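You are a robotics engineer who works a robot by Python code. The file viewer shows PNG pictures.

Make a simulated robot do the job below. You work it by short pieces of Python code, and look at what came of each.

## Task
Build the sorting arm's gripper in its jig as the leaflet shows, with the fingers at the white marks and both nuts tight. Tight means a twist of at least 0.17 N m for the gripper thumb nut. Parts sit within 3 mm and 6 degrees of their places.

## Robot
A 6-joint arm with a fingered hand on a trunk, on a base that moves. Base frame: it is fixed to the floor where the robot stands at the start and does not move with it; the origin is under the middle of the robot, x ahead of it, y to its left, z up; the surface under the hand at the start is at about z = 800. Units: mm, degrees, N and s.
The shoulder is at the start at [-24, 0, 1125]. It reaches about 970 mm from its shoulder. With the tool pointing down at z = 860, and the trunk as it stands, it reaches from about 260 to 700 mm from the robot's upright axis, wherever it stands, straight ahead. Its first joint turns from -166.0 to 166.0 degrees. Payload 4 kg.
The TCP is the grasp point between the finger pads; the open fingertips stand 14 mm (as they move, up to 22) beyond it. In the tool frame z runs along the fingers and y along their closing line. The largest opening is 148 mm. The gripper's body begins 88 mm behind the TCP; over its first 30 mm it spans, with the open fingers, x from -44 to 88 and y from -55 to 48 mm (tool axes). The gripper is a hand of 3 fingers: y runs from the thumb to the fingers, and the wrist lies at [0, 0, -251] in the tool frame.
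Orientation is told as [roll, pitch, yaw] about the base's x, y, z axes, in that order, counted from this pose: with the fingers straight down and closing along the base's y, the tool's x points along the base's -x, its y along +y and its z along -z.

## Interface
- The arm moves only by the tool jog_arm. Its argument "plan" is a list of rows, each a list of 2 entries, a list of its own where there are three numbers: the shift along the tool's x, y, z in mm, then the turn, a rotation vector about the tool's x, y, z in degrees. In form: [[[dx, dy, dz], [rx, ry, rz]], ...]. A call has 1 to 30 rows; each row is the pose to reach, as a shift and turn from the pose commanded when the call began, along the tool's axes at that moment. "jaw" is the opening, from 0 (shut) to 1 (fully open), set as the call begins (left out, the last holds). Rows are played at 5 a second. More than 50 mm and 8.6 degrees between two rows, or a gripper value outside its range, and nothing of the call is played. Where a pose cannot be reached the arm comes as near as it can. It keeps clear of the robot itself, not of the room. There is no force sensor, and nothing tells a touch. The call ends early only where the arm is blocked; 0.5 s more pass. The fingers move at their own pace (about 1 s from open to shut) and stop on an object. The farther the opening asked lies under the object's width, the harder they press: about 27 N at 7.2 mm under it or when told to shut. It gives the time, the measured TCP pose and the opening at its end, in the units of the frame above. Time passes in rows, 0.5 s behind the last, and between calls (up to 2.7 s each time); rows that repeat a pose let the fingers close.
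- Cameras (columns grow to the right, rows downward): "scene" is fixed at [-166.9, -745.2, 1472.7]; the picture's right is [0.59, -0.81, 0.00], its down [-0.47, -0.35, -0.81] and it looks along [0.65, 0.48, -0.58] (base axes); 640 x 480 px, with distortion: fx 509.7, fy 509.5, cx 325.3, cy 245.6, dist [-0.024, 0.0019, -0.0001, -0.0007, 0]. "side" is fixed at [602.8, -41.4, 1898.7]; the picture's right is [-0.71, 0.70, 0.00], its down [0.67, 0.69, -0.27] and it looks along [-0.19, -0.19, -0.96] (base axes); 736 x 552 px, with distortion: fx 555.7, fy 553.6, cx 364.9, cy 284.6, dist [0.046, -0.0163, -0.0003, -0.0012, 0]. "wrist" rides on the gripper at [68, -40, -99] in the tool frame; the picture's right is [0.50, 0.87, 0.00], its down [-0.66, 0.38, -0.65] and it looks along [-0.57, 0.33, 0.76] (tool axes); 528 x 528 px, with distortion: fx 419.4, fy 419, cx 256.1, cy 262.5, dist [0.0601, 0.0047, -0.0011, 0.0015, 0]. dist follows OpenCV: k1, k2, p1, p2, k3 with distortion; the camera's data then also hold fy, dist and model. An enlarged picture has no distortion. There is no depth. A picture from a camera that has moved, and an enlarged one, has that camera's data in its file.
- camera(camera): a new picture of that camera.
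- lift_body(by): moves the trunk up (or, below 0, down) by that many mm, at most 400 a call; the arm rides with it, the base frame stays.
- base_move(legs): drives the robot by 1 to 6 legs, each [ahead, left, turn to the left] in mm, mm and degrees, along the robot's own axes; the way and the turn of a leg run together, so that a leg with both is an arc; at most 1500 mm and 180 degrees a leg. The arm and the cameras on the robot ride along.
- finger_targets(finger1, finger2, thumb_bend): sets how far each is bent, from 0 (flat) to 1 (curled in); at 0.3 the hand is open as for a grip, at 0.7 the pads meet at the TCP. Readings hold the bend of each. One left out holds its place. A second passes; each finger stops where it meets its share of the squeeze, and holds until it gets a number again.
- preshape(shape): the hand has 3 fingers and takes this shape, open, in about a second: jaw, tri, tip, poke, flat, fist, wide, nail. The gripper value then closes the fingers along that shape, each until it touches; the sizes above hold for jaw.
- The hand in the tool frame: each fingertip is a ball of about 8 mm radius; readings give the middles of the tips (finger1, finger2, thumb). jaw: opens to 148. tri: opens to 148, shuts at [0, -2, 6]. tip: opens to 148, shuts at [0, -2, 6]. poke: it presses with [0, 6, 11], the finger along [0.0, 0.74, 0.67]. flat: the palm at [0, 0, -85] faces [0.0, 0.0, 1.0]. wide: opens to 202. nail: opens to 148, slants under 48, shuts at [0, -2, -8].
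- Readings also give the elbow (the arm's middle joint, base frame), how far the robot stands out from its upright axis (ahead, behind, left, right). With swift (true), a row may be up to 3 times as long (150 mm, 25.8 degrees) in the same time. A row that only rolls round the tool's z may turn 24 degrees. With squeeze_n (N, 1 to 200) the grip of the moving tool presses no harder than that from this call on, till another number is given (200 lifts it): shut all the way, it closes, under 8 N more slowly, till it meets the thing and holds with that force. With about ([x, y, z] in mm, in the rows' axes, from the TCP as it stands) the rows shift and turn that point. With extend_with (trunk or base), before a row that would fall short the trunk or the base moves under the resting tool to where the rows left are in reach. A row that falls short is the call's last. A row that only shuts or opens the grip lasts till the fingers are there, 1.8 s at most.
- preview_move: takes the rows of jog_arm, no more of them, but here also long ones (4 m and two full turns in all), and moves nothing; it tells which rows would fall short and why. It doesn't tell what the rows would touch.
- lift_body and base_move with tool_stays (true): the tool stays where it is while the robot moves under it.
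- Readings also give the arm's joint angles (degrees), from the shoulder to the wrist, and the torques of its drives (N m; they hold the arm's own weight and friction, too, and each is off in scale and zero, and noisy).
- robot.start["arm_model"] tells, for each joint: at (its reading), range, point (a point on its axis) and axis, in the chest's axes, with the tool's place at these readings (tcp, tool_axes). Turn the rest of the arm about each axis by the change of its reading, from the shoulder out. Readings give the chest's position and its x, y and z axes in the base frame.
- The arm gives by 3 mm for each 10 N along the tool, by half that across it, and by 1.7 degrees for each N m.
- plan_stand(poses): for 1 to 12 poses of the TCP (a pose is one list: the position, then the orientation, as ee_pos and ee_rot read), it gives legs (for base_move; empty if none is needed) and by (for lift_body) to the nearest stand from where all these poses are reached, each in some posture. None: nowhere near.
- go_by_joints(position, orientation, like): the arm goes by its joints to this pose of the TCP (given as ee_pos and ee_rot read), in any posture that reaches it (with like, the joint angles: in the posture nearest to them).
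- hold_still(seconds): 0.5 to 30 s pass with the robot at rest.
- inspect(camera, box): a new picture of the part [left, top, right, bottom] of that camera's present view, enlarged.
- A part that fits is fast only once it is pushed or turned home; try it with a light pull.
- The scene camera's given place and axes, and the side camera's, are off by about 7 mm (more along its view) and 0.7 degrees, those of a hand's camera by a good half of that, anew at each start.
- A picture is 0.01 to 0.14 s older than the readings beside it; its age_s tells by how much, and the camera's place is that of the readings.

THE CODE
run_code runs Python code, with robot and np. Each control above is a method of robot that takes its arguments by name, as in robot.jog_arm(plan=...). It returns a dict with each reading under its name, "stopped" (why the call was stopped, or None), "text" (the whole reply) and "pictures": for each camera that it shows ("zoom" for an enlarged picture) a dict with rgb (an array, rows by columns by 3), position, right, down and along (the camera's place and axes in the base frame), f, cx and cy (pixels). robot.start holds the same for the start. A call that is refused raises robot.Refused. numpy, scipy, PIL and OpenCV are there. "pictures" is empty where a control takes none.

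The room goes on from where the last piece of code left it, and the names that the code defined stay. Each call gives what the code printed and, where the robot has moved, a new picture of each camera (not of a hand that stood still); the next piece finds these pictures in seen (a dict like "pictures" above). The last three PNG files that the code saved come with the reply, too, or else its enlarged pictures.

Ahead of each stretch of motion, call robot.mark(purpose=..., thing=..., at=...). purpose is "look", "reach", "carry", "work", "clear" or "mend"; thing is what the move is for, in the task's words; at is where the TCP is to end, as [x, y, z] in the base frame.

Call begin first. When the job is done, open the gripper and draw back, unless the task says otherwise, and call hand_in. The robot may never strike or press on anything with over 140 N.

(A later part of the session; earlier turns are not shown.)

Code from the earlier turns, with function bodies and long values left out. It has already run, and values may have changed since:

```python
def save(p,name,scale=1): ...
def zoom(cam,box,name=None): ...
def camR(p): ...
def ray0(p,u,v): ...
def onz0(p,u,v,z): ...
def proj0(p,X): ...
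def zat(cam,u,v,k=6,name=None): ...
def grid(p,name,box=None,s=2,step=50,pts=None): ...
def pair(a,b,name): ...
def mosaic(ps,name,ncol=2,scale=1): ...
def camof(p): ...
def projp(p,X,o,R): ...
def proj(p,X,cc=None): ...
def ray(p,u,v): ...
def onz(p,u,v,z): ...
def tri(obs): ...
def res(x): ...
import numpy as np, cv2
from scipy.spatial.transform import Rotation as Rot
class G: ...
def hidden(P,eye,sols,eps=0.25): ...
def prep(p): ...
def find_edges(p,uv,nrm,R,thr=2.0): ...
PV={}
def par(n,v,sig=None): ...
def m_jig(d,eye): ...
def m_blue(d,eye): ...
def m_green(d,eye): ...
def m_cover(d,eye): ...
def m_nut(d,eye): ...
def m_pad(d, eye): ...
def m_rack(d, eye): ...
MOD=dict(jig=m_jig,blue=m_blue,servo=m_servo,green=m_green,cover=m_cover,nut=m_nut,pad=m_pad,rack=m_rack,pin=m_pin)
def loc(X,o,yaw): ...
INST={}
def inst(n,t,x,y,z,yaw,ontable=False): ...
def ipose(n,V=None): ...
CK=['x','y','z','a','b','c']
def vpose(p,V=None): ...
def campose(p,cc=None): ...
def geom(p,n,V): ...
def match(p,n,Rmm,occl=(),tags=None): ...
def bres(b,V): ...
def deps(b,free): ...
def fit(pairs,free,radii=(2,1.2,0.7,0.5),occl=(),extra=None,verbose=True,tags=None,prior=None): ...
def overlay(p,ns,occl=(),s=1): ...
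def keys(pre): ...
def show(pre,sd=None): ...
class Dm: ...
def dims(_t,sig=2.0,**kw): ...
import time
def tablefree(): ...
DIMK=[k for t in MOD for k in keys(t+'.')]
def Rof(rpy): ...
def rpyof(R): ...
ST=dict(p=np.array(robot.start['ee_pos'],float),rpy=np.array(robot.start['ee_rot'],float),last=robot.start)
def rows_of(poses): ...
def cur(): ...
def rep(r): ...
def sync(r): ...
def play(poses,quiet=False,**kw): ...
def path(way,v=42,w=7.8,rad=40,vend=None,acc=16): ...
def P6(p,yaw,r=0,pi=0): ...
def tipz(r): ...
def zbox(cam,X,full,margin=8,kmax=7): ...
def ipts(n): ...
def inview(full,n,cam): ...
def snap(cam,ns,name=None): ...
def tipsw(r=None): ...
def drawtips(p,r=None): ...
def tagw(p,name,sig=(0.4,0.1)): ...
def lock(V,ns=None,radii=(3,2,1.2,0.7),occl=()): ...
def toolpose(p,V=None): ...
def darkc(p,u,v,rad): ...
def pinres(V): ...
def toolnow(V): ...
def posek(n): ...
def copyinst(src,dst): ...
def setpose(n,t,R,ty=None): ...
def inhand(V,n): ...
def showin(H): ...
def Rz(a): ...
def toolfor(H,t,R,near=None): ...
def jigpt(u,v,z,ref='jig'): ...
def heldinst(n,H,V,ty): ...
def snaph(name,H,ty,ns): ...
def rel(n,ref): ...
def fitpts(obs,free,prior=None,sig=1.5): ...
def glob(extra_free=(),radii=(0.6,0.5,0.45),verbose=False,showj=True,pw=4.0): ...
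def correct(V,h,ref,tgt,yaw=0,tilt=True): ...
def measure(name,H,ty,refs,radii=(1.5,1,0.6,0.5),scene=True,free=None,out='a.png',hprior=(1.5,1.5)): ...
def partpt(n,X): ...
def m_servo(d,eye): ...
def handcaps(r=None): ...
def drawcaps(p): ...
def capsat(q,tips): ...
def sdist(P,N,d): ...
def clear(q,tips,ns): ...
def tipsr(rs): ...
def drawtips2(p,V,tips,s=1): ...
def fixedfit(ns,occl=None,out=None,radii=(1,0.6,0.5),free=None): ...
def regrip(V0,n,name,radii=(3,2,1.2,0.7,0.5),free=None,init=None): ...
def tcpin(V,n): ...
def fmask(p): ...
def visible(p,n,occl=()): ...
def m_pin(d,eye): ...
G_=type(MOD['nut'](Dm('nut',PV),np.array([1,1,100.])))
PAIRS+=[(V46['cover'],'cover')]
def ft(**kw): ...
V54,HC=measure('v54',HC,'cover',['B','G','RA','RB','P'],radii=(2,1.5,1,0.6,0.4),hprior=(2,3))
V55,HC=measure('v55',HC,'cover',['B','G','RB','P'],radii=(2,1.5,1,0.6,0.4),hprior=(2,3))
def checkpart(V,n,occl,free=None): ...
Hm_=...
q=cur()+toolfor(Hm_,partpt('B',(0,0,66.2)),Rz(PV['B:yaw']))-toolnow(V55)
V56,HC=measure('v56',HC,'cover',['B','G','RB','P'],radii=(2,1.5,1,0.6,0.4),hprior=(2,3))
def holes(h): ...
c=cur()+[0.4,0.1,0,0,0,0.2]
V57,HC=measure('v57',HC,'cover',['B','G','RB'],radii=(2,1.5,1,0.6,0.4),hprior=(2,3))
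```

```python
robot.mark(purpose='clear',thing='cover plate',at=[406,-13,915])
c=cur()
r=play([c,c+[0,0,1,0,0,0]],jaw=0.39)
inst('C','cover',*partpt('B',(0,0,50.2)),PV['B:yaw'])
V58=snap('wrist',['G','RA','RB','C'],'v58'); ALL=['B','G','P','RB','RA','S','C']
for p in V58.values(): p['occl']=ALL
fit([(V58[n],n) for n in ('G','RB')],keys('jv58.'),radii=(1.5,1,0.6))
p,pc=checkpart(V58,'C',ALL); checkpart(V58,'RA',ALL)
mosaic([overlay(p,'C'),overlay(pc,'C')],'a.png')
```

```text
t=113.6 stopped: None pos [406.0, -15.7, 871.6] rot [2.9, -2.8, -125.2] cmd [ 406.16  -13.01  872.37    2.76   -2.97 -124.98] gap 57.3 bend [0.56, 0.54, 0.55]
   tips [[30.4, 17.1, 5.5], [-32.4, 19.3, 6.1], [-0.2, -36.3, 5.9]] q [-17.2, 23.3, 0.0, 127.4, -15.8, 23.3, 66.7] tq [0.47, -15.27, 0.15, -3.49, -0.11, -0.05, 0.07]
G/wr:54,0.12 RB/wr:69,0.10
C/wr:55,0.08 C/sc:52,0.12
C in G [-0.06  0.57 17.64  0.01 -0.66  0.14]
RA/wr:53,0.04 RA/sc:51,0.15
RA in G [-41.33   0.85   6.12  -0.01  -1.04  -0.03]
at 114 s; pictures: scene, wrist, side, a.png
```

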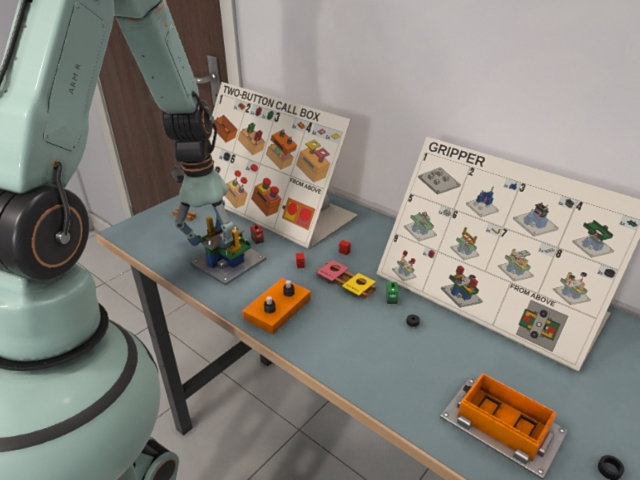

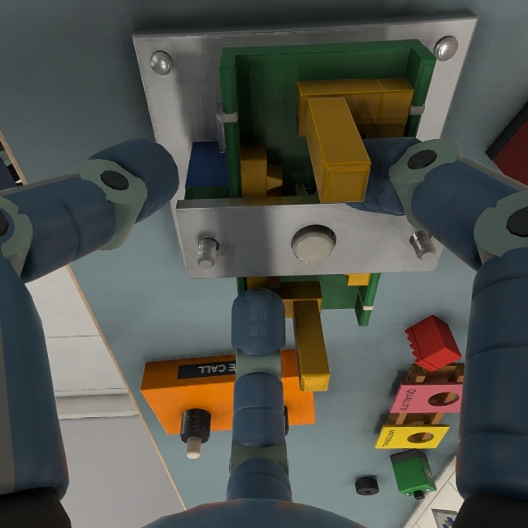

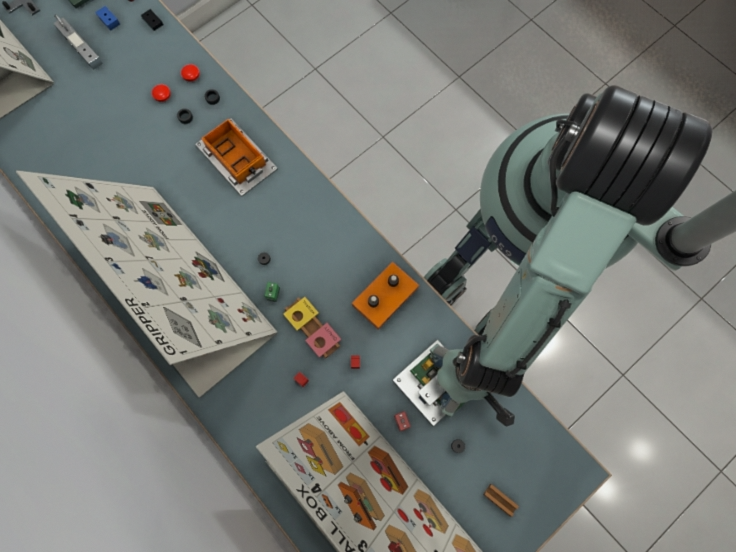

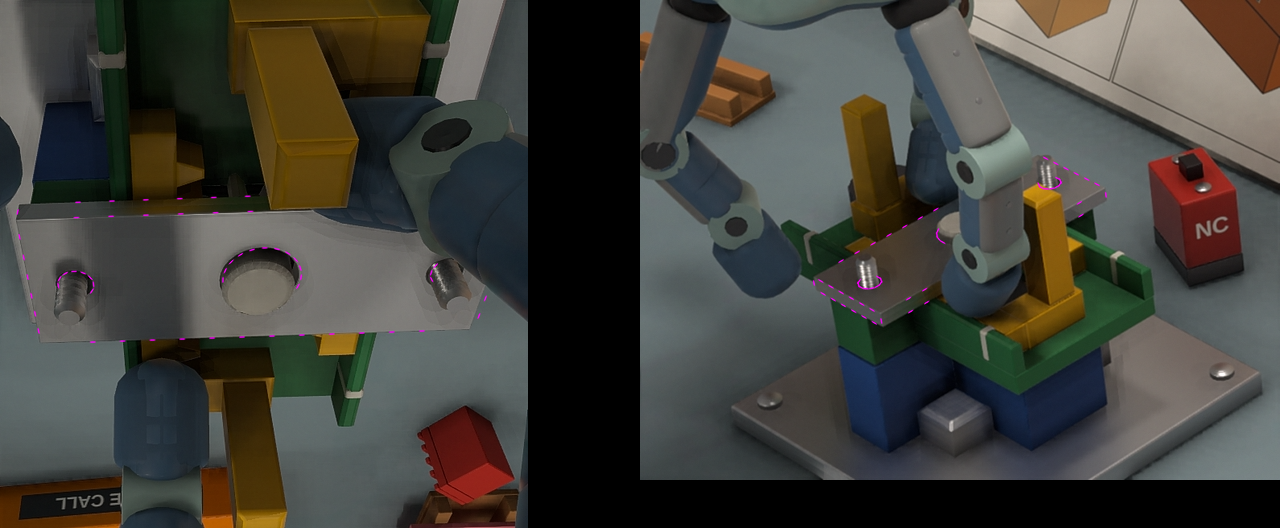

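```python
gn=P6(partpt('n2',(0,0,10.7+6)),-88); print(gn)
c=cur()
play([c+[0,0,d,0,0,0] for d in (8,24,44)],quiet=True)
robot.mark(purpose='reach',thing='first thumb nut',at=list(gn[:3].round(1)))
r=play(path([P6((c[0]+15,c[1]+20,932),c[5]+8,1.5,-1.5),P6((gn[0],gn[1],915),gn[5]),gn+[0,0,28,0,0,0]],rad=30,w=8.3,vend=8),jaw=0.26)
V59=snap('wrist',['n2'],'v59'); prs=lock(V59,radii=(2,1.2,0.7,0.5)); tcpin(V59,'n2')
for n in ('RA','C'): PV[n+':ry']=0
PV['RA:z']=PV['RB:z']
C59,S59=fixedfit(['B','G','P','RB','RA','C'],occl=ALL,free=[n+':'+k for n in 'BGP' for k in ('x','y','z','yaw')]+posek('RB')+posek('RA')+posek('C'),radii=(1,0.6,0.4))
for n in ('RB','RA','P','C'): print(n,'in G',rel(n,'G'))
mosaic([overlay(V59['n2'],'n2'),overlay(S59['G'],['G','C','RB','RA']),overlay(C59['G'],['G','C','RB','RA'])],'a.png',3,0.85)
```

```text
[478.7   78.09 815.68   0.     0.   -88.  ]
t=116.8 stopped: None pos [478.7, 78.2, 844.3] rot [-0.3, 0.1, -87.9] cmd [478.7   78.09 843.68   0.     0.   -88.  ] gap 39.5 bend [0.6, 0.6, 0.59]
   tips [[23.9, 13.0, 5.0], [-23.0, 14.4, 6.0], [-0.5, -26.7, 6.5]] q [-22.8, 35.5, 0.0, 107.7, -5.7, 30.1, 25.5] tq [-0.31, -18.91, 0.35, -2.98, -0.08, 0.22, 0.05]
n2/wr:64,0.04
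jv59. x=0.45 y=0.55 z=-0.41 a=-0.02 b=0.02 c=0.00
tcp in n2 [-0.15 -0.68 44.66] world offset [-0.15 -0.68 44.66] tool-cmd [-0.15 -0.68 -0.04 -0.2   0.08  0.09]
B/sc:61,0.09 G/sc:92,0.10 P/sc:127,0.10 RB/sc:72,0.12 RA/sc:70,0.13 C/sc:76,0.07 B/si:25,0.03 G/si:85,0.10 P/si:85,0.10 RB/si:55,0.09 RA/si:53,0.06 C/si:98,0.14
B in jig [-0.61  0.57  0.2   0.    0.   -0.12]
G in jig [-0.41  1.03 33.27  0.    0.   -0.54]
P in jig [ -0.15   0.43  40.69   0.     0.   -56.8 ]
RB in jig [ 41.29   0.07  40.09   0.17  -0.07 179.46]
RA in jig [-41.92   1.94  40.01   0.28  -0.    -0.57]
C in jig [-0.1   0.85 50.84  0.14  0.28 -0.26]
RB in G [  41.71   -0.57    6.83    0.17   -0.07 -180.  ]
RA in G [-41.52   0.52   6.75   0.28  -0.    -0.03]
P in G [  0.27  -0.6    7.42   0.     0.   -56.26]
C in G [ 0.31 -0.18 17.58  0.14  0.28  0.28]
at 117 s; pictures: scene, wrist, side, a.png
```

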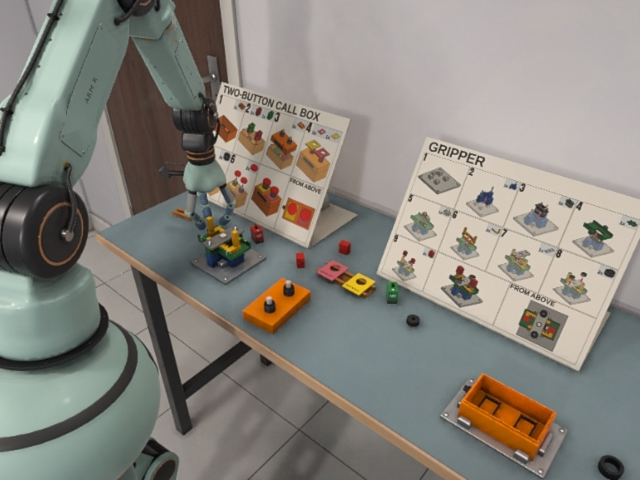

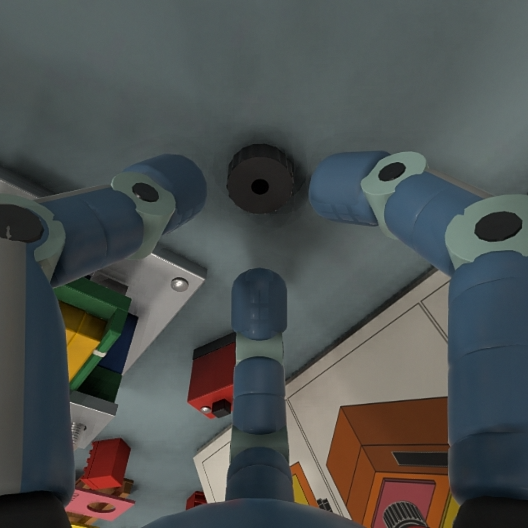

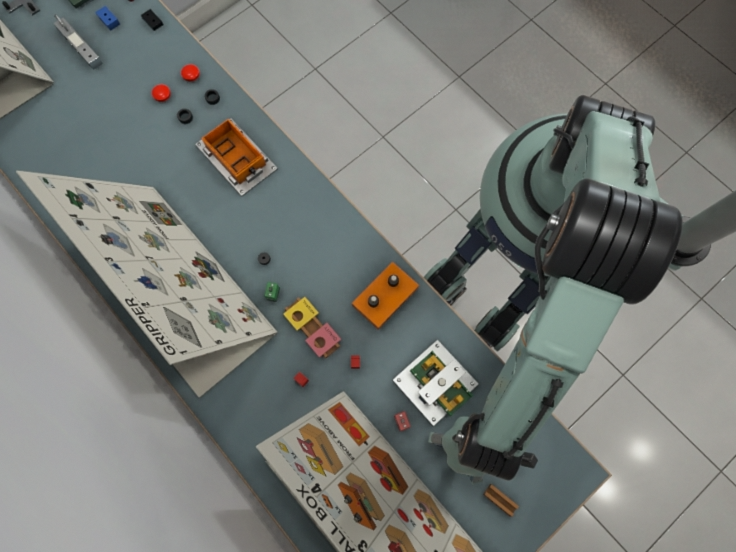

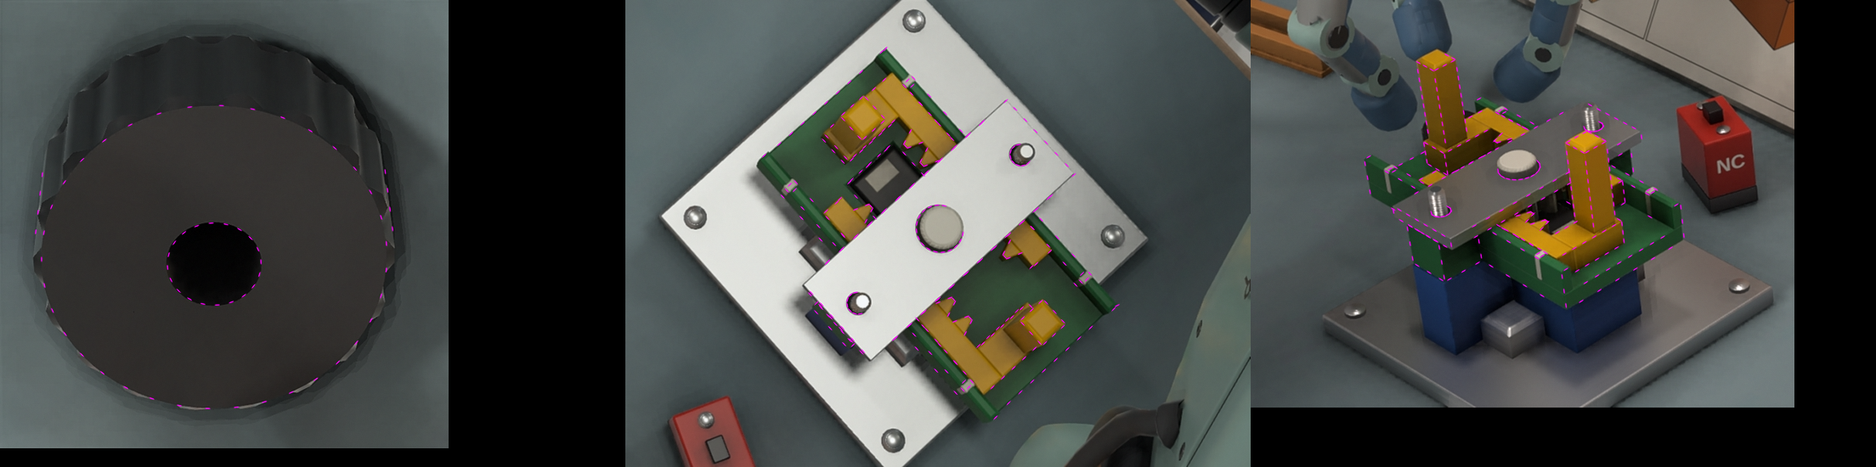

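```python
r=play(path([gn-[0.3,-1.0,0.0,-0.1,0.1,0]],v=16,acc=10,vend=4))
V60=snap('wrist',['n2'],'v60'); lock(V60,radii=(1.5,1,0.6)); tcpin(V60,'n2')
r=play([cur()],jaw=0,squeeze_n=8)
V61,HN=regrip(V60,'n2','v61',radii=(2.5,1.5,1,0.7,0.5),free=['x','y','z','rx','ry'])
```

```text
t=117.9 stopped: None pos [479.0, 78.3, 816.4] rot [-0.3, 0.1, -87.9] cmd [478.4   79.09 815.68   0.1   -0.1  -88.  ] gap 39.5 bend [0.6, 0.6, 0.59]
   tips [[23.9, 13.0, 5.0], [-23.0, 14.4, 6.0], [-0.5, -26.7, 6.5]] q [-22.7, 39.1, 0.0, 106.9, -6.3, 27.2, 26.1] tq [-0.19, -20.02, -0.11, -3.3, -0.02, 0.12, 0.05]
n2/wr:64,0.03
jv60. x=0.99 y=1.12 z=-0.35 a=0.02 b=0.02 c=-0.00
tcp in n2 [ 0.39  0.61 16.14] world offset [ 0.39  0.61 16.14] tool-cmd [ 0.69 -0.39 -0.56 -0.3   0.12  0.09]
t=119.2 stopped: None pos [478.9, 78.3, 816.5] rot [-0.3, 0.1, -87.9] cmd [478.4   79.09 815.68   0.1   -0.1  -88.  ] gap 22.3 bend [0.64, 0.65, 0.64]
   tips [[16.9, 9.0, 4.9], [-13.4, 8.2, 5.2], [0.4, -18.8, 6.9]] q [-22.7, 39.1, 0.0, 107.0, -6.3, 27.2, 26.1] tq [-0.38, -19.43, 0.32, -3.66, 0.08, 0.19, -0.02]
gv61/wr:41,0.05 gv61/sc:26,0.22
in hand [ 0.29 -0.18 16.51] tilt/yaw [-0.75 -1.6  87.9 ]
moved [ 0.14  0.89 -0.38 -0.74 -1.4  -0.  ] tips in part [[  8.88  16.79  11.59]
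 [  9.18 -13.52  10.88]
 [-18.34  -0.7   10.12]]
at 119 s; pictures: scene, wrist, side, a.png
```

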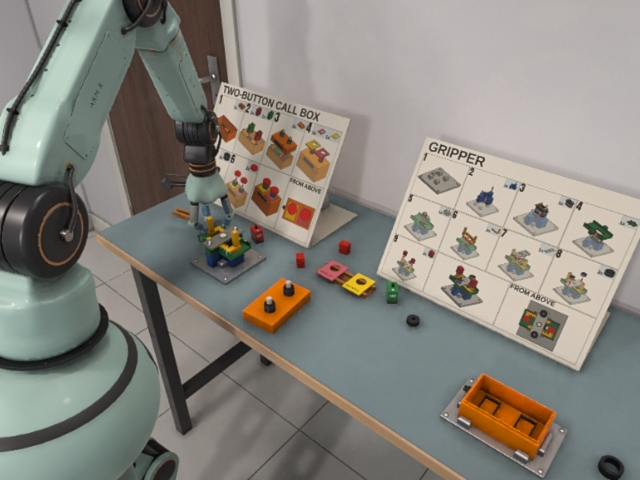

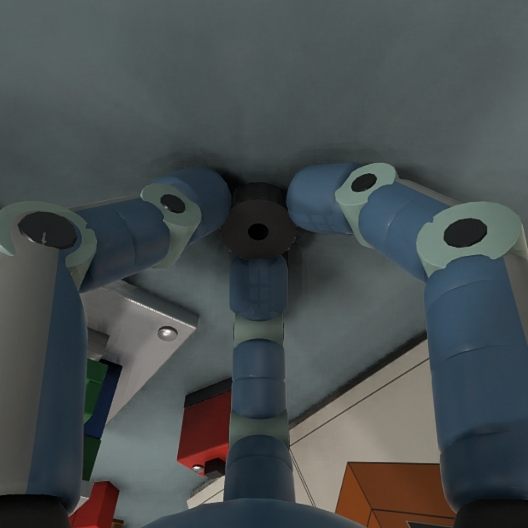

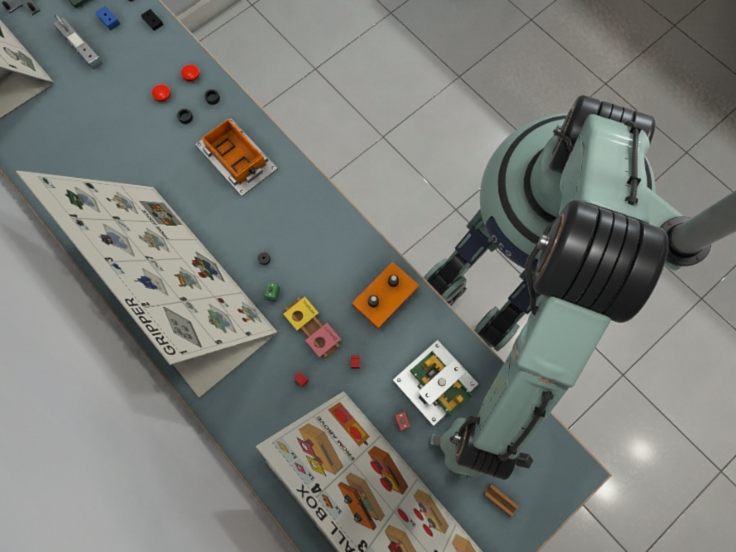

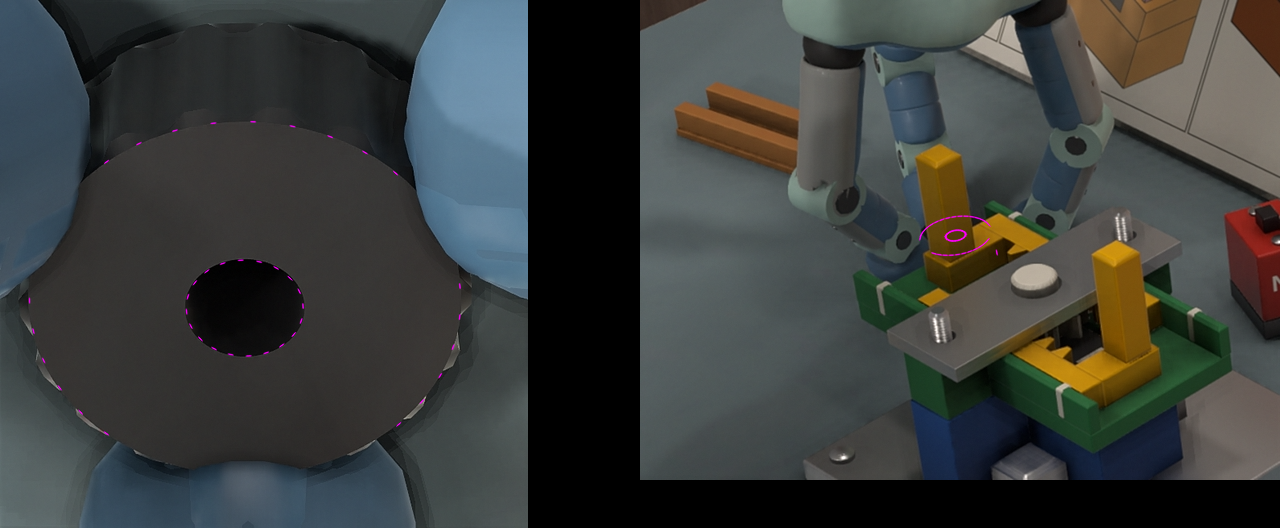

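```python
def m_nut(d,eye):
    g=G_(); g.circ(0,0,d.h,d.R,72); g.cur='hole'; g.circ(0,0,d.h,d.hr,28); g.cur='low'; g.circ(0,0,d.z0,d.Rb,72); g.cur=''; g.cylsil(0,0,d.R2,d.z0,d.h,eye,4,False); g.cylsol(0,0,d.R,d.z0,d.h)
    return g
MOD['nut']=m_nut; par('nut.Rb',12.2,0.2); DIMK.append('nut.Rb'); PV['nut.z0']=2.5
fit([(p,n) for p,n in PAIRS if n in('n1','n2')]+[(V59['n2'],'n2'),(V60['n2'],'n2')],keys('nut.'),radii=(1,0.6,0.4)); show('nut.')
robot.mark(purpose='carry',thing='first thumb nut',at=list(partpt('B',(0,36,80)).round(1)))
c=cur()
r=play([c+[0,0,d,0,0,0] for d in (5,13,21,33,50,72)])
def measure(name,H,ty,refs,radii=(1.5,1,0.6,0.5),scene=True,free=None,out='a.png',hprior=(1.5,1.5),occl=(),quiet=False):
    V=snaph(name,H,ty,refs); h='h'+name; copyinst('h',h); V[h]=V.pop('h'); oc=[h]+list(dict.fromkeys(list(refs)+list(occl)))
    for p in V.values(): p['occl']=oc
    pri={k:(PV[k],hprior[0] if k[-1] in 'xyz' and k[-2]==':' else hprior[1]) for k in posek(h)}
    fr=free and [h+':'+k for k in free] or posek(h)
    fit([(V[h],h)],fr,radii=radii,prior=pri,verbose=False); H=inhand(V,h)
    prs=[(V[n],n) for n in refs if n in V]; j=V['full']['jit']
    if prs: fit(prs,keys(j),radii=radii,verbose=False,prior={j+k:(0,0.6 if k in 'xyz' else 0.1) for k in CK})
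    heldinst(h,H,V,ty)
    pri={k:(PV[k],v[1]) for k,v in pri.items()}
    prs+=[(V[h],h)]
    if scene:
        C=snap('scene',[h]); 
        if h in C: C[h]['occl']=oc; prs+=[(C[h],h)]; V['scene']=C[h]
    sd=fit(prs,keys(j)+fr,radii=radii[-2:],prior={**pri,**{j+k:(0,0.6 if k in 'xyz' else 0.1) for k in CK}},verbose=not quiet)
    ims=[overlay(V[h],[h]+list(refs))]+([overlay(V['scene'],[h]+list(refs))] if 'scene' in V else [])
    mosaic(ims,out); V['h']=h; V['prs']=prs
    if not quiet: show(j); showin(inhand(V,h)); print('tool-cmd',toolnow(V)-cur(),'rel to',refs[0],rel(h,refs[0]))
    return V,inhand(V,h)
NF=['x','y','z','rx','ry']
V62,HN=measure('v62',HN,'nut',['B','G','C','jig'],radii=(1.5,1,0.6,0.4),hprior=(2,4),free=NF,occl=ALL)
print('tips in part',(np.array(r['fingertips'])-HN[0])@HN[1])
```

```text
n1/si:148,0.05 n1/sc:143,0.03 n2/si:148,0.04 n2/sc:141,0.06 n2/wr:146,0.02 n2/wr:149,0.02 n1/wr:149,0.04 n2/wr:149,0.04 n2/wr:149,0.03
nut. R=11.91 R2=12.42 h=12.74 z0=3.04 hr=3.25 Rb=12.37
t=120.9 stopped: None pos [479.4, 77.6, 888.9] rot [-0.2, 0.1, -87.9] cmd [478.4   79.09 887.68   0.1   -0.1  -88.  ] gap 22.1 bend [0.65, 0.66, 0.64]
   tips [[15.5, 8.5, 5.7], [-14.4, 7.9, 5.2], [0.3, -17.7, 4.5]] q [-23.1, 30.1, 0.0, 107.7, -5.0, 35.3, 25.0] tq [0.03, -17.94, 0.19, -4.75, 0.0, 0.27, -0.02]
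B/wr:14,0.07 G/wr:19,0.02 C/wr:15,0.07 jig/wr:18,0.12 hv62/wr:85,0.03 hv62/sc:60,0.08
jv62. x=-1.35 y=0.03 z=0.71 a=-0.08 b=-0.01 c=0.05
in hand [ 0.61 -0.54 15.74] tilt/yaw [-1.39 -0.62 87.84]
tool-cmd [ 0.63 -0.74  1.24 -0.24  0.09  0.16] rel to B [-106.75   48.96   66.11   -1.4    -0.48   93.36]
tips in part [[  8.58  14.98  10.31]
 [  9.11 -14.93  10.08]
 [-17.02  -1.23  11.4 ]]
at 121 s; pictures: scene, wrist, side, a.png
```

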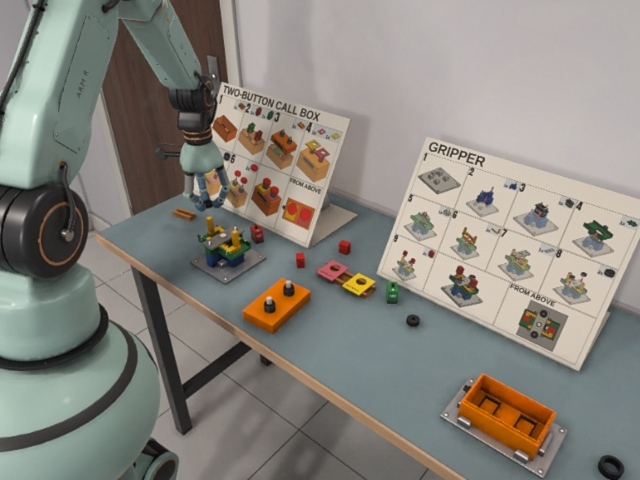

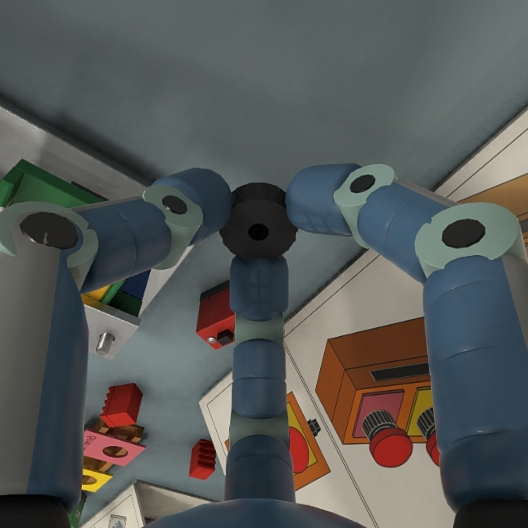

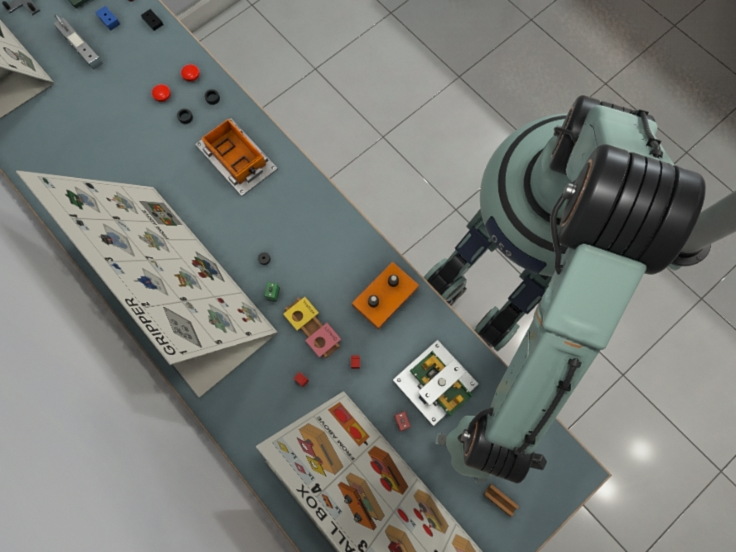

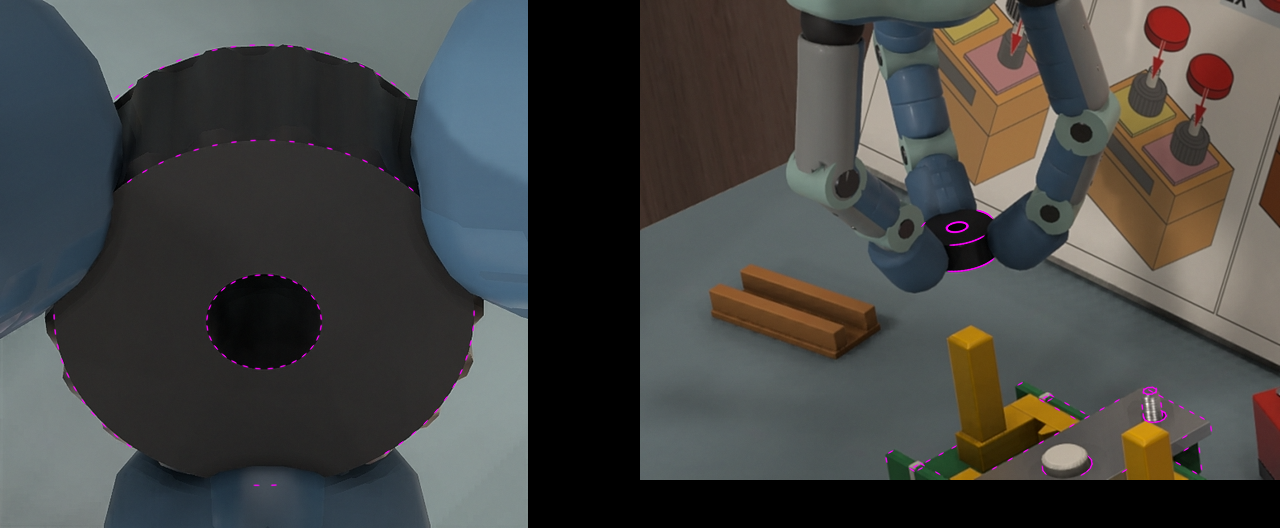

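```python
import inspect as _ins
print(cur())
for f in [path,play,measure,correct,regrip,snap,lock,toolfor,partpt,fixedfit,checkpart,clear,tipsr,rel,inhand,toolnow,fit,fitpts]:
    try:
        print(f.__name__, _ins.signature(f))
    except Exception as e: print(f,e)
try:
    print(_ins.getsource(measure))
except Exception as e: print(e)
print(HN)
print(B); print(n2)
import time; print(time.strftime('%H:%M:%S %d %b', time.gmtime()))
save(np.zeros((8,8,3),np.uint8),'a.png') if False else None
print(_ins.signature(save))
```

```text
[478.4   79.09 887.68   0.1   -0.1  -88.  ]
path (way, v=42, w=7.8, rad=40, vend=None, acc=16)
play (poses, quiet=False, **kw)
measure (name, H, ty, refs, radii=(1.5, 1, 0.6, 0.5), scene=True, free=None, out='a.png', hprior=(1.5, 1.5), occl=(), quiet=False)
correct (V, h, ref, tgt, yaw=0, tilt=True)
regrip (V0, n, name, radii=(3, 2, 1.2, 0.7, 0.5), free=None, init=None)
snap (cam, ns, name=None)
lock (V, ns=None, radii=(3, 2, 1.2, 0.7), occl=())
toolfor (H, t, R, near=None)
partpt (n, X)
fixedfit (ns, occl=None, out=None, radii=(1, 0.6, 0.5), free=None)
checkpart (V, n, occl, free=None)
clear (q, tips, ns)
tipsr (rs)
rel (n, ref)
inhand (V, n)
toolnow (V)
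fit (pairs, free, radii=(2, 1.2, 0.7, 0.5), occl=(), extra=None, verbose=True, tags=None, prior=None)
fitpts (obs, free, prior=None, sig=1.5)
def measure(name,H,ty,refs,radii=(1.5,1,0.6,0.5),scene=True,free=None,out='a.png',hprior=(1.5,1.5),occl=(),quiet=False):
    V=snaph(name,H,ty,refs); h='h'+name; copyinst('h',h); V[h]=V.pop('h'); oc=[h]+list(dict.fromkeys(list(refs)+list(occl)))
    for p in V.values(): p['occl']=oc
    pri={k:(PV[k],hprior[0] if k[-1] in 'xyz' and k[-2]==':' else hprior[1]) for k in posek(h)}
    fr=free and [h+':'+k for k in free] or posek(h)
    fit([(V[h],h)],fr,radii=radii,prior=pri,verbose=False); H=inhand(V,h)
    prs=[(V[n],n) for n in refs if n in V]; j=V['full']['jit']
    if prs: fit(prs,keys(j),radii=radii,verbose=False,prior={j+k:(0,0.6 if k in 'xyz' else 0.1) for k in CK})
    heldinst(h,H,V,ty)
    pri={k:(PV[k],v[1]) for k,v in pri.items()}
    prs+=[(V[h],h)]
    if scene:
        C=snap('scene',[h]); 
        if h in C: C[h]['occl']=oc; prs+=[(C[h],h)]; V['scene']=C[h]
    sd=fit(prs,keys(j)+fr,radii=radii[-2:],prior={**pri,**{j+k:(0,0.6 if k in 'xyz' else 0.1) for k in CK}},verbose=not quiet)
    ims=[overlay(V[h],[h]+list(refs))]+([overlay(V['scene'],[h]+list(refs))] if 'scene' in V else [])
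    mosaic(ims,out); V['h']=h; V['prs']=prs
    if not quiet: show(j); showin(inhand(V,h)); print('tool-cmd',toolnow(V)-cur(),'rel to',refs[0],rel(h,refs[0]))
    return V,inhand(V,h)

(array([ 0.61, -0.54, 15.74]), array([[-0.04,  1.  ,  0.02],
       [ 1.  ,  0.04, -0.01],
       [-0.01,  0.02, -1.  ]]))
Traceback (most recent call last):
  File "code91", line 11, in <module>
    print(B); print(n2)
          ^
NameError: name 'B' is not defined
at 121 s; pictures: none, as the robot has not moved
```

```python
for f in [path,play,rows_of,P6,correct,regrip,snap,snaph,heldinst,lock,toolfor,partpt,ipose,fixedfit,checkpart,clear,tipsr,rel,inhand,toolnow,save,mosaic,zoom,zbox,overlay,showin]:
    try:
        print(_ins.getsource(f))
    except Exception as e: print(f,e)
for n in ['B','G','C','n1','n2','p1','p2','RA','RB']:
    print(n,[ (k.split(':')[1],round(PV[k],2)) for k in posek(n)])
```

```text
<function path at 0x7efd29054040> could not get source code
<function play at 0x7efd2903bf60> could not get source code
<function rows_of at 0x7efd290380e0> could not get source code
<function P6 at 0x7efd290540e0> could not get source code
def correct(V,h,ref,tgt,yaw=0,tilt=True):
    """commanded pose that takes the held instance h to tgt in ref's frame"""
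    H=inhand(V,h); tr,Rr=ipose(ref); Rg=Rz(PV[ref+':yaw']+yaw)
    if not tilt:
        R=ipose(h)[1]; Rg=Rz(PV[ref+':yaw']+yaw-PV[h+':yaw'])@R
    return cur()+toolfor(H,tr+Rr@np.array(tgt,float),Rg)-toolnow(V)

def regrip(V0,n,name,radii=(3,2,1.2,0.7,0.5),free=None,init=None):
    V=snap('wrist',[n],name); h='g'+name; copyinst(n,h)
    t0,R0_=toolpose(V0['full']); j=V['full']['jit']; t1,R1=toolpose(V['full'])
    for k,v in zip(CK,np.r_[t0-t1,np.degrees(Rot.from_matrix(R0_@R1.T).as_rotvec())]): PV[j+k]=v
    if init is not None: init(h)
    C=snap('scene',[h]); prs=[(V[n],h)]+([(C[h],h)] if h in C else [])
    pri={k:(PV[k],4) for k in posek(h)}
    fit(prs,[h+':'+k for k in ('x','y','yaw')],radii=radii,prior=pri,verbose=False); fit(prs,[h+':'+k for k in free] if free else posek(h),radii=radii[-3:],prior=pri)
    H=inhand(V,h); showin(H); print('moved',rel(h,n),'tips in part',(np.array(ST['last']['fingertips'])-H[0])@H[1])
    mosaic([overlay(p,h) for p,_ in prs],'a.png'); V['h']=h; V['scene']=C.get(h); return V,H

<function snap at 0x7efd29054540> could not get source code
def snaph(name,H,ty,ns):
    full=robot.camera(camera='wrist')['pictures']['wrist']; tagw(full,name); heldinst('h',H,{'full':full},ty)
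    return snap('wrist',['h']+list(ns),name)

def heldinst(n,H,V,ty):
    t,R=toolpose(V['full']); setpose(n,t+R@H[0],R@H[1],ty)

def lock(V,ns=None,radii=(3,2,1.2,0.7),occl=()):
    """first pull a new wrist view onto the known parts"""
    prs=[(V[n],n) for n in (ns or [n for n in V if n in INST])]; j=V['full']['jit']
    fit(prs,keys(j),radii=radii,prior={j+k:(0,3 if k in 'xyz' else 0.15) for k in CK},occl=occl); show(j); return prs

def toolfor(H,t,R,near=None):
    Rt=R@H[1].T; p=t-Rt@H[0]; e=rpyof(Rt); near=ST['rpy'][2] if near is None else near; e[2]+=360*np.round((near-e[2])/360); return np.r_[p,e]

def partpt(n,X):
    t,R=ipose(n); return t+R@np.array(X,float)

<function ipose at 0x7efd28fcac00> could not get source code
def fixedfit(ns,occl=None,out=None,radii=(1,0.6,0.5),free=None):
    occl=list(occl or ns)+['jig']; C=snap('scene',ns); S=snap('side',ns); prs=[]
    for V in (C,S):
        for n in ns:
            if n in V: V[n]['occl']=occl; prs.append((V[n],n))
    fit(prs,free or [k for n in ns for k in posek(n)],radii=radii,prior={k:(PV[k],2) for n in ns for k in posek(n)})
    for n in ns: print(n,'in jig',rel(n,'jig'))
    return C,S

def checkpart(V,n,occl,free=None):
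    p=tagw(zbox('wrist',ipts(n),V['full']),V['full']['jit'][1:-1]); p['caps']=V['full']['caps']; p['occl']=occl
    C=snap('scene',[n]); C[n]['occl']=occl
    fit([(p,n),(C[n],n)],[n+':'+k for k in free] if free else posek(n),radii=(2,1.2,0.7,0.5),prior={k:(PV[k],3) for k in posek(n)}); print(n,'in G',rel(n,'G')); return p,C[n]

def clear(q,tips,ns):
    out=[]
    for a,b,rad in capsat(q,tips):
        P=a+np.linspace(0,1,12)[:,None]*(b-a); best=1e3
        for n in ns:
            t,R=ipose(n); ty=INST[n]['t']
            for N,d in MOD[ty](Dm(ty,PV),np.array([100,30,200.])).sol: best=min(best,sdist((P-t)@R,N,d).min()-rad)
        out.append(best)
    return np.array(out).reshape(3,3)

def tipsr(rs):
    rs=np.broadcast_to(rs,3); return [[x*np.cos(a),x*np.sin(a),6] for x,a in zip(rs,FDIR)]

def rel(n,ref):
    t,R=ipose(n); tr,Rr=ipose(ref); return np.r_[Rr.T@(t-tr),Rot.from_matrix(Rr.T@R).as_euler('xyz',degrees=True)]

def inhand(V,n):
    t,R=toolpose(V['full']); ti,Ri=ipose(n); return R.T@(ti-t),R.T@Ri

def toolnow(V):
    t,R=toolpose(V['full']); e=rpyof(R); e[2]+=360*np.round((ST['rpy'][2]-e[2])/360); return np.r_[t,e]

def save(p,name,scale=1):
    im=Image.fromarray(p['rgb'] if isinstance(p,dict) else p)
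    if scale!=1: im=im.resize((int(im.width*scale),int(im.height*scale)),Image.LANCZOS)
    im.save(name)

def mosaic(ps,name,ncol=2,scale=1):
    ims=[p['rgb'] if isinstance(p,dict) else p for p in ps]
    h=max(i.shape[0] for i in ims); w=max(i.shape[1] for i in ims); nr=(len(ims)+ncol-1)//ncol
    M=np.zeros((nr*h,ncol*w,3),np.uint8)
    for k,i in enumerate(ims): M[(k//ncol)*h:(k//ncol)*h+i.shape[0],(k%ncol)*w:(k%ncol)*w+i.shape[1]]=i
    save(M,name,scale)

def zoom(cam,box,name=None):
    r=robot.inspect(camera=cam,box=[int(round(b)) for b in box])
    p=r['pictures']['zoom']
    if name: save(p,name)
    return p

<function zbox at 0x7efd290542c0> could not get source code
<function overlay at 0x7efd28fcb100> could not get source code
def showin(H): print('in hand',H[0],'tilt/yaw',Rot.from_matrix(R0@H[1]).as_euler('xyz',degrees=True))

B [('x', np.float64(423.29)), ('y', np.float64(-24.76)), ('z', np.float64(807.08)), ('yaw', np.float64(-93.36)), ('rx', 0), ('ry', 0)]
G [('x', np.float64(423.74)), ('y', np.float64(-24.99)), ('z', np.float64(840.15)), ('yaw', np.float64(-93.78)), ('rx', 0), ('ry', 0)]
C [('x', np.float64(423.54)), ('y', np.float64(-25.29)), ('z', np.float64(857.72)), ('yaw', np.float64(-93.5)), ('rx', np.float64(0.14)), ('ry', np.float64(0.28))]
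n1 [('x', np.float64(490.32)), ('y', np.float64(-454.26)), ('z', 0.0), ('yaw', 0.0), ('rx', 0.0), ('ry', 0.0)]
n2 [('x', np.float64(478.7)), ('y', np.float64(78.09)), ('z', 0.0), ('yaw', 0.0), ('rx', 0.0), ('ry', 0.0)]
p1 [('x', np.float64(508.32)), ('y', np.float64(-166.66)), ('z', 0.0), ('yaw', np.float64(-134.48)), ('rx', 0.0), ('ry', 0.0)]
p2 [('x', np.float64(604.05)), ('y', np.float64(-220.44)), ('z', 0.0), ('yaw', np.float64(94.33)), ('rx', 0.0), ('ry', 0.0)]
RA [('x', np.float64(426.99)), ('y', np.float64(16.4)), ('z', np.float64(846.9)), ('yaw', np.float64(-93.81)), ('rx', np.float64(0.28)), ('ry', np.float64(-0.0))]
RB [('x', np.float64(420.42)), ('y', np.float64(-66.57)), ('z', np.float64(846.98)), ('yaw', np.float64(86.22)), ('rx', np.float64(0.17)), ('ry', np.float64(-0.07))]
at 121 s; pictures: none, as the robot has not moved
```

```python
print(ipose('n1')[0], ipose('B')[0], ipose('C')[0])
for n in ['B','C']: print(n, Dm(INST[n]['t'],PV))
print(Dm(INST['n1']['t'],PV), INST['n1'])
S1=robot.camera(camera='scene')['pictures']['scene']; S2=robot.camera(camera='side')['pictures']['side']; W=robot.camera(camera='wrist')['pictures']['wrist']
mosaic([S1,S2,W],'a.png')
print(ST['last'].keys()); print({k:v for k,v in ST['last'].items() if k not in('pictures','text')})
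```

```text
[ 490.32 -454.26  798.98] [423.29 -24.76 807.08] [423.54 -25.29 857.72]
B <Dm object at 0x7efd28c13110>
C <Dm object at 0x7efd28c13110>
<Dm object at 0x7efd28c13110> {'t': 'nut', 'tab': True}
dict_keys(['stopped', 'text', 'clock', 'ee_pos', 'ee_rot', 'finger_gap', 'shape', 'bend', 'fingertips', 'joint angles', 'joint torques', 'elbow', "joints allow a turn about the tool's z of", 'trunk travel left (down, up)', 'robot x, y, heading', 'stands out', 'chest position', 'chest axes', 'pictures'])
{'stopped': None, 'clock': 120.9, 'ee_pos': [479.4, 77.6, 888.9], 'ee_rot': [-0.2, 0.1, -87.9], 'finger_gap': 22.1, 'shape': 'jaw', 'bend': [0.65, 0.66, 0.64], 'fingertips': [[15.5, 8.5, 5.7], [-14.4, 7.9, 5.2], [0.3, -17.7, 4.5]], 'joint angles': [-23.1, 30.1, 0.0, 107.7, -5.0, 35.3, 25.0], 'joint torques': [0.03, -17.94, 0.19, -4.75, 0.0, 0.27, -0.02], 'elbow': [272.7, -23.7, 1404.3], "joints allow a turn about the tool's z of": [140.0, -190.0], 'trunk travel left (down, up)': [-275.0, 42.0], 'robot x, y, heading': [54.2, -111.8, 0.1], 'stands out': [483.0, 278.0, 351.0, 260.0], 'chest position': [2.4, -110.9, 1129.9], 'chest axes': [[0.9912, 0.0, -0.1323], [0.0, 1.0, 0.0], [0.1323, 0.0, 0.9912]]}
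at 121 s; pictures: a.png
```

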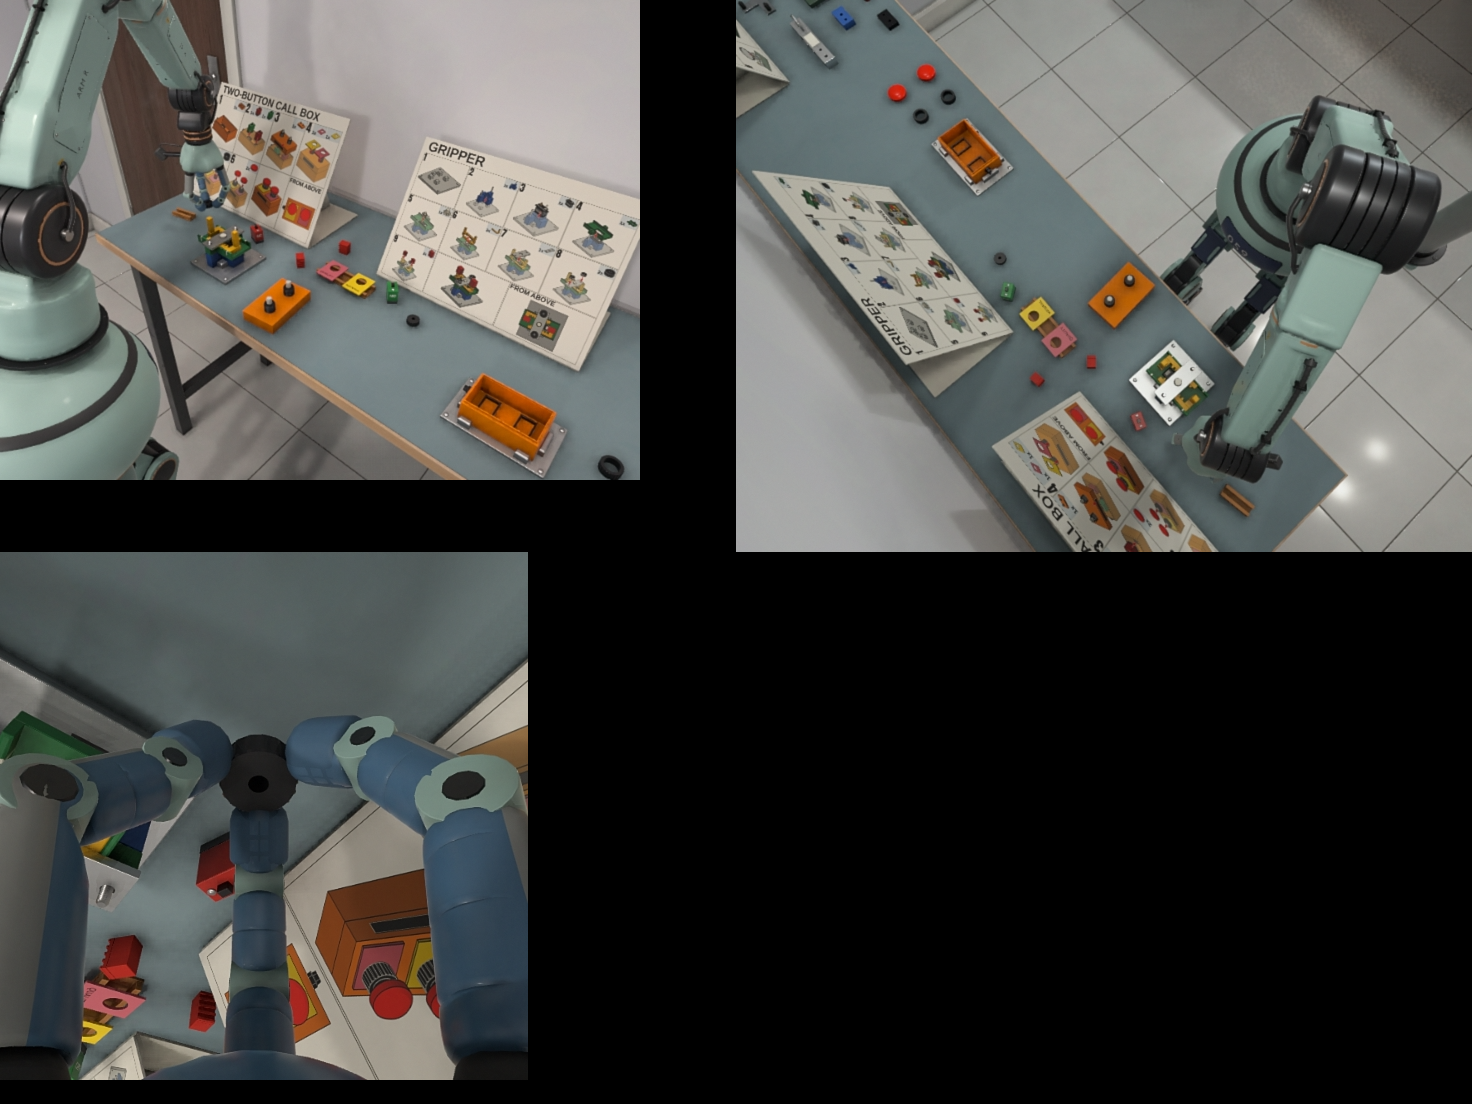

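```python
sp=partpt('B',(0,36,65)); print('stud top',sp)
q=toolfor(HN,sp+[0,0,5],Rz(178),near=90); print(q)
q=P6(sp+[0,0,5+HN[0][2]],90); t_,R_=q[:3],Rof(q[3:]); off=R_@HN[0]; q[:2]-=off[:2]; print(q)
robot.mark(purpose='carry',thing='first thumb nut',at=[float(x) for x in q[:3]])
c=cur()
way=[c,P6([475,55,903],-45),P6([462,-12,903],62),q]
ps=path(way,rad=20); print(len(ps)); print(np.array(ps)[::3])
r=play(ps)
```

```text
stud top [459.23 -26.87 872.08]
[458.53 -25.88 892.79  -0.57   1.41  90.16]
[458.69 -26.27 892.82   0.     0.    90.  ]
25
[[478.16  77.43 888.74   0.09  -0.09 -85.05]
 [476.46  65.43 896.29   0.04  -0.04 -63.65]
 [474.25  51.82 901.38   0.01  -0.01 -40.4 ]
 [471.61  37.56 902.96   0.    -0.   -17.15]
 [468.79  23.01 903.     0.     0.     6.09]
 [465.97   8.45 903.     0.     0.    29.34]
 [463.15  -5.85 902.2    0.     0.    52.58]
 [460.37 -19.05 897.96   0.     0.    75.83]
 [458.69 -26.27 892.82   0.     0.    90.  ]]
t=126.2 stopped: None pos [457.5, -25.8, 893.3] rot [-0.2, -0.1, 90.1] cmd [458.69 -26.27 892.82   0.     0.    90.  ] gap 22.6 bend [0.65, 0.65, 0.64]
   tips [[15.5, 8.5, 5.7], [-15.6, 9.2, 6.2], [0.3, -17.7, 4.5]] q [-11.3, 24.2, 0.0, 118.3, -2.9, 30.0, -166.4] tq [0.94, -16.67, 0.23, -3.9, -0.09, 0.11, 0.06]
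at 126 s; pictures: scene, wrist, side
```

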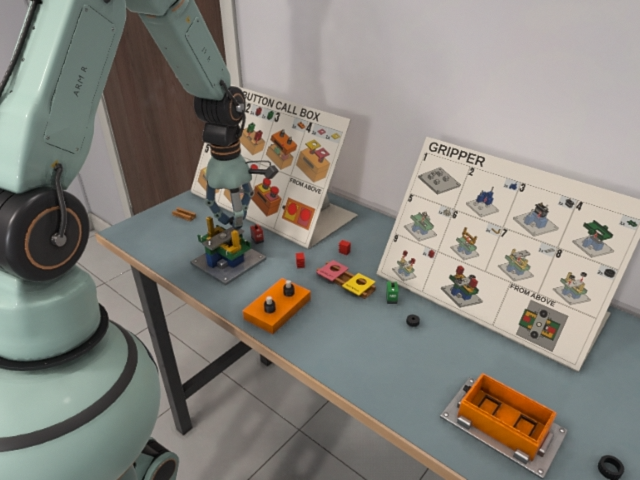

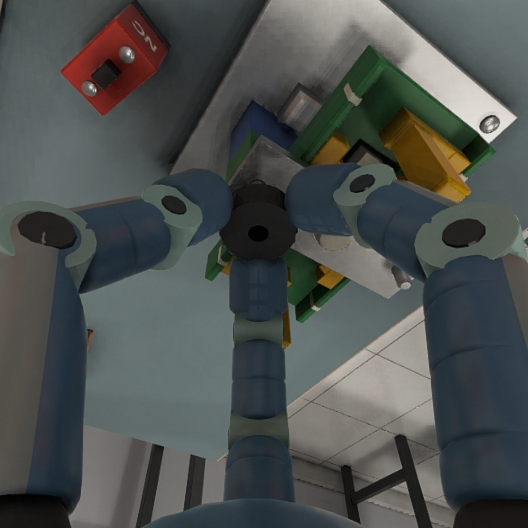

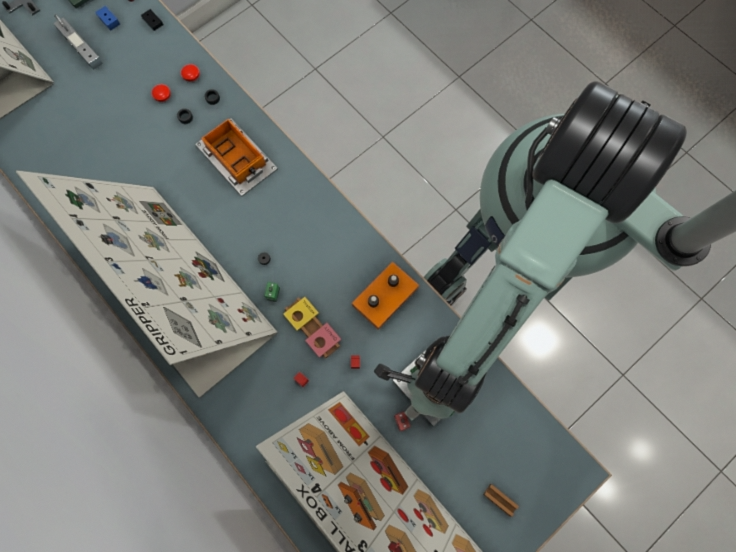

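```python
V63,HN2=measure('v63',HN,'nut',['B','G','C'],free=NF,occl=ALL)
```

```text
B/wr:30,0.07 G/wr:72,0.14 C/wr:30,0.08 hv63/wr:87,0.03 hv63/sc:28,0.09
jv63. x=-0.44 y=0.95 z=0.38 a=0.13 b=0.10 c=-0.06
in hand [ 0.54 -0.63 15.76] tilt/yaw [ 0.83  0.97 87.86]
tool-cmd [-0.08 -0.65 -0.17 -0.05 -0.11 -0.01] rel to B [  0.55  36.05  69.81   0.72   1.02 -88.79]
at 126 s; pictures: a.png
```

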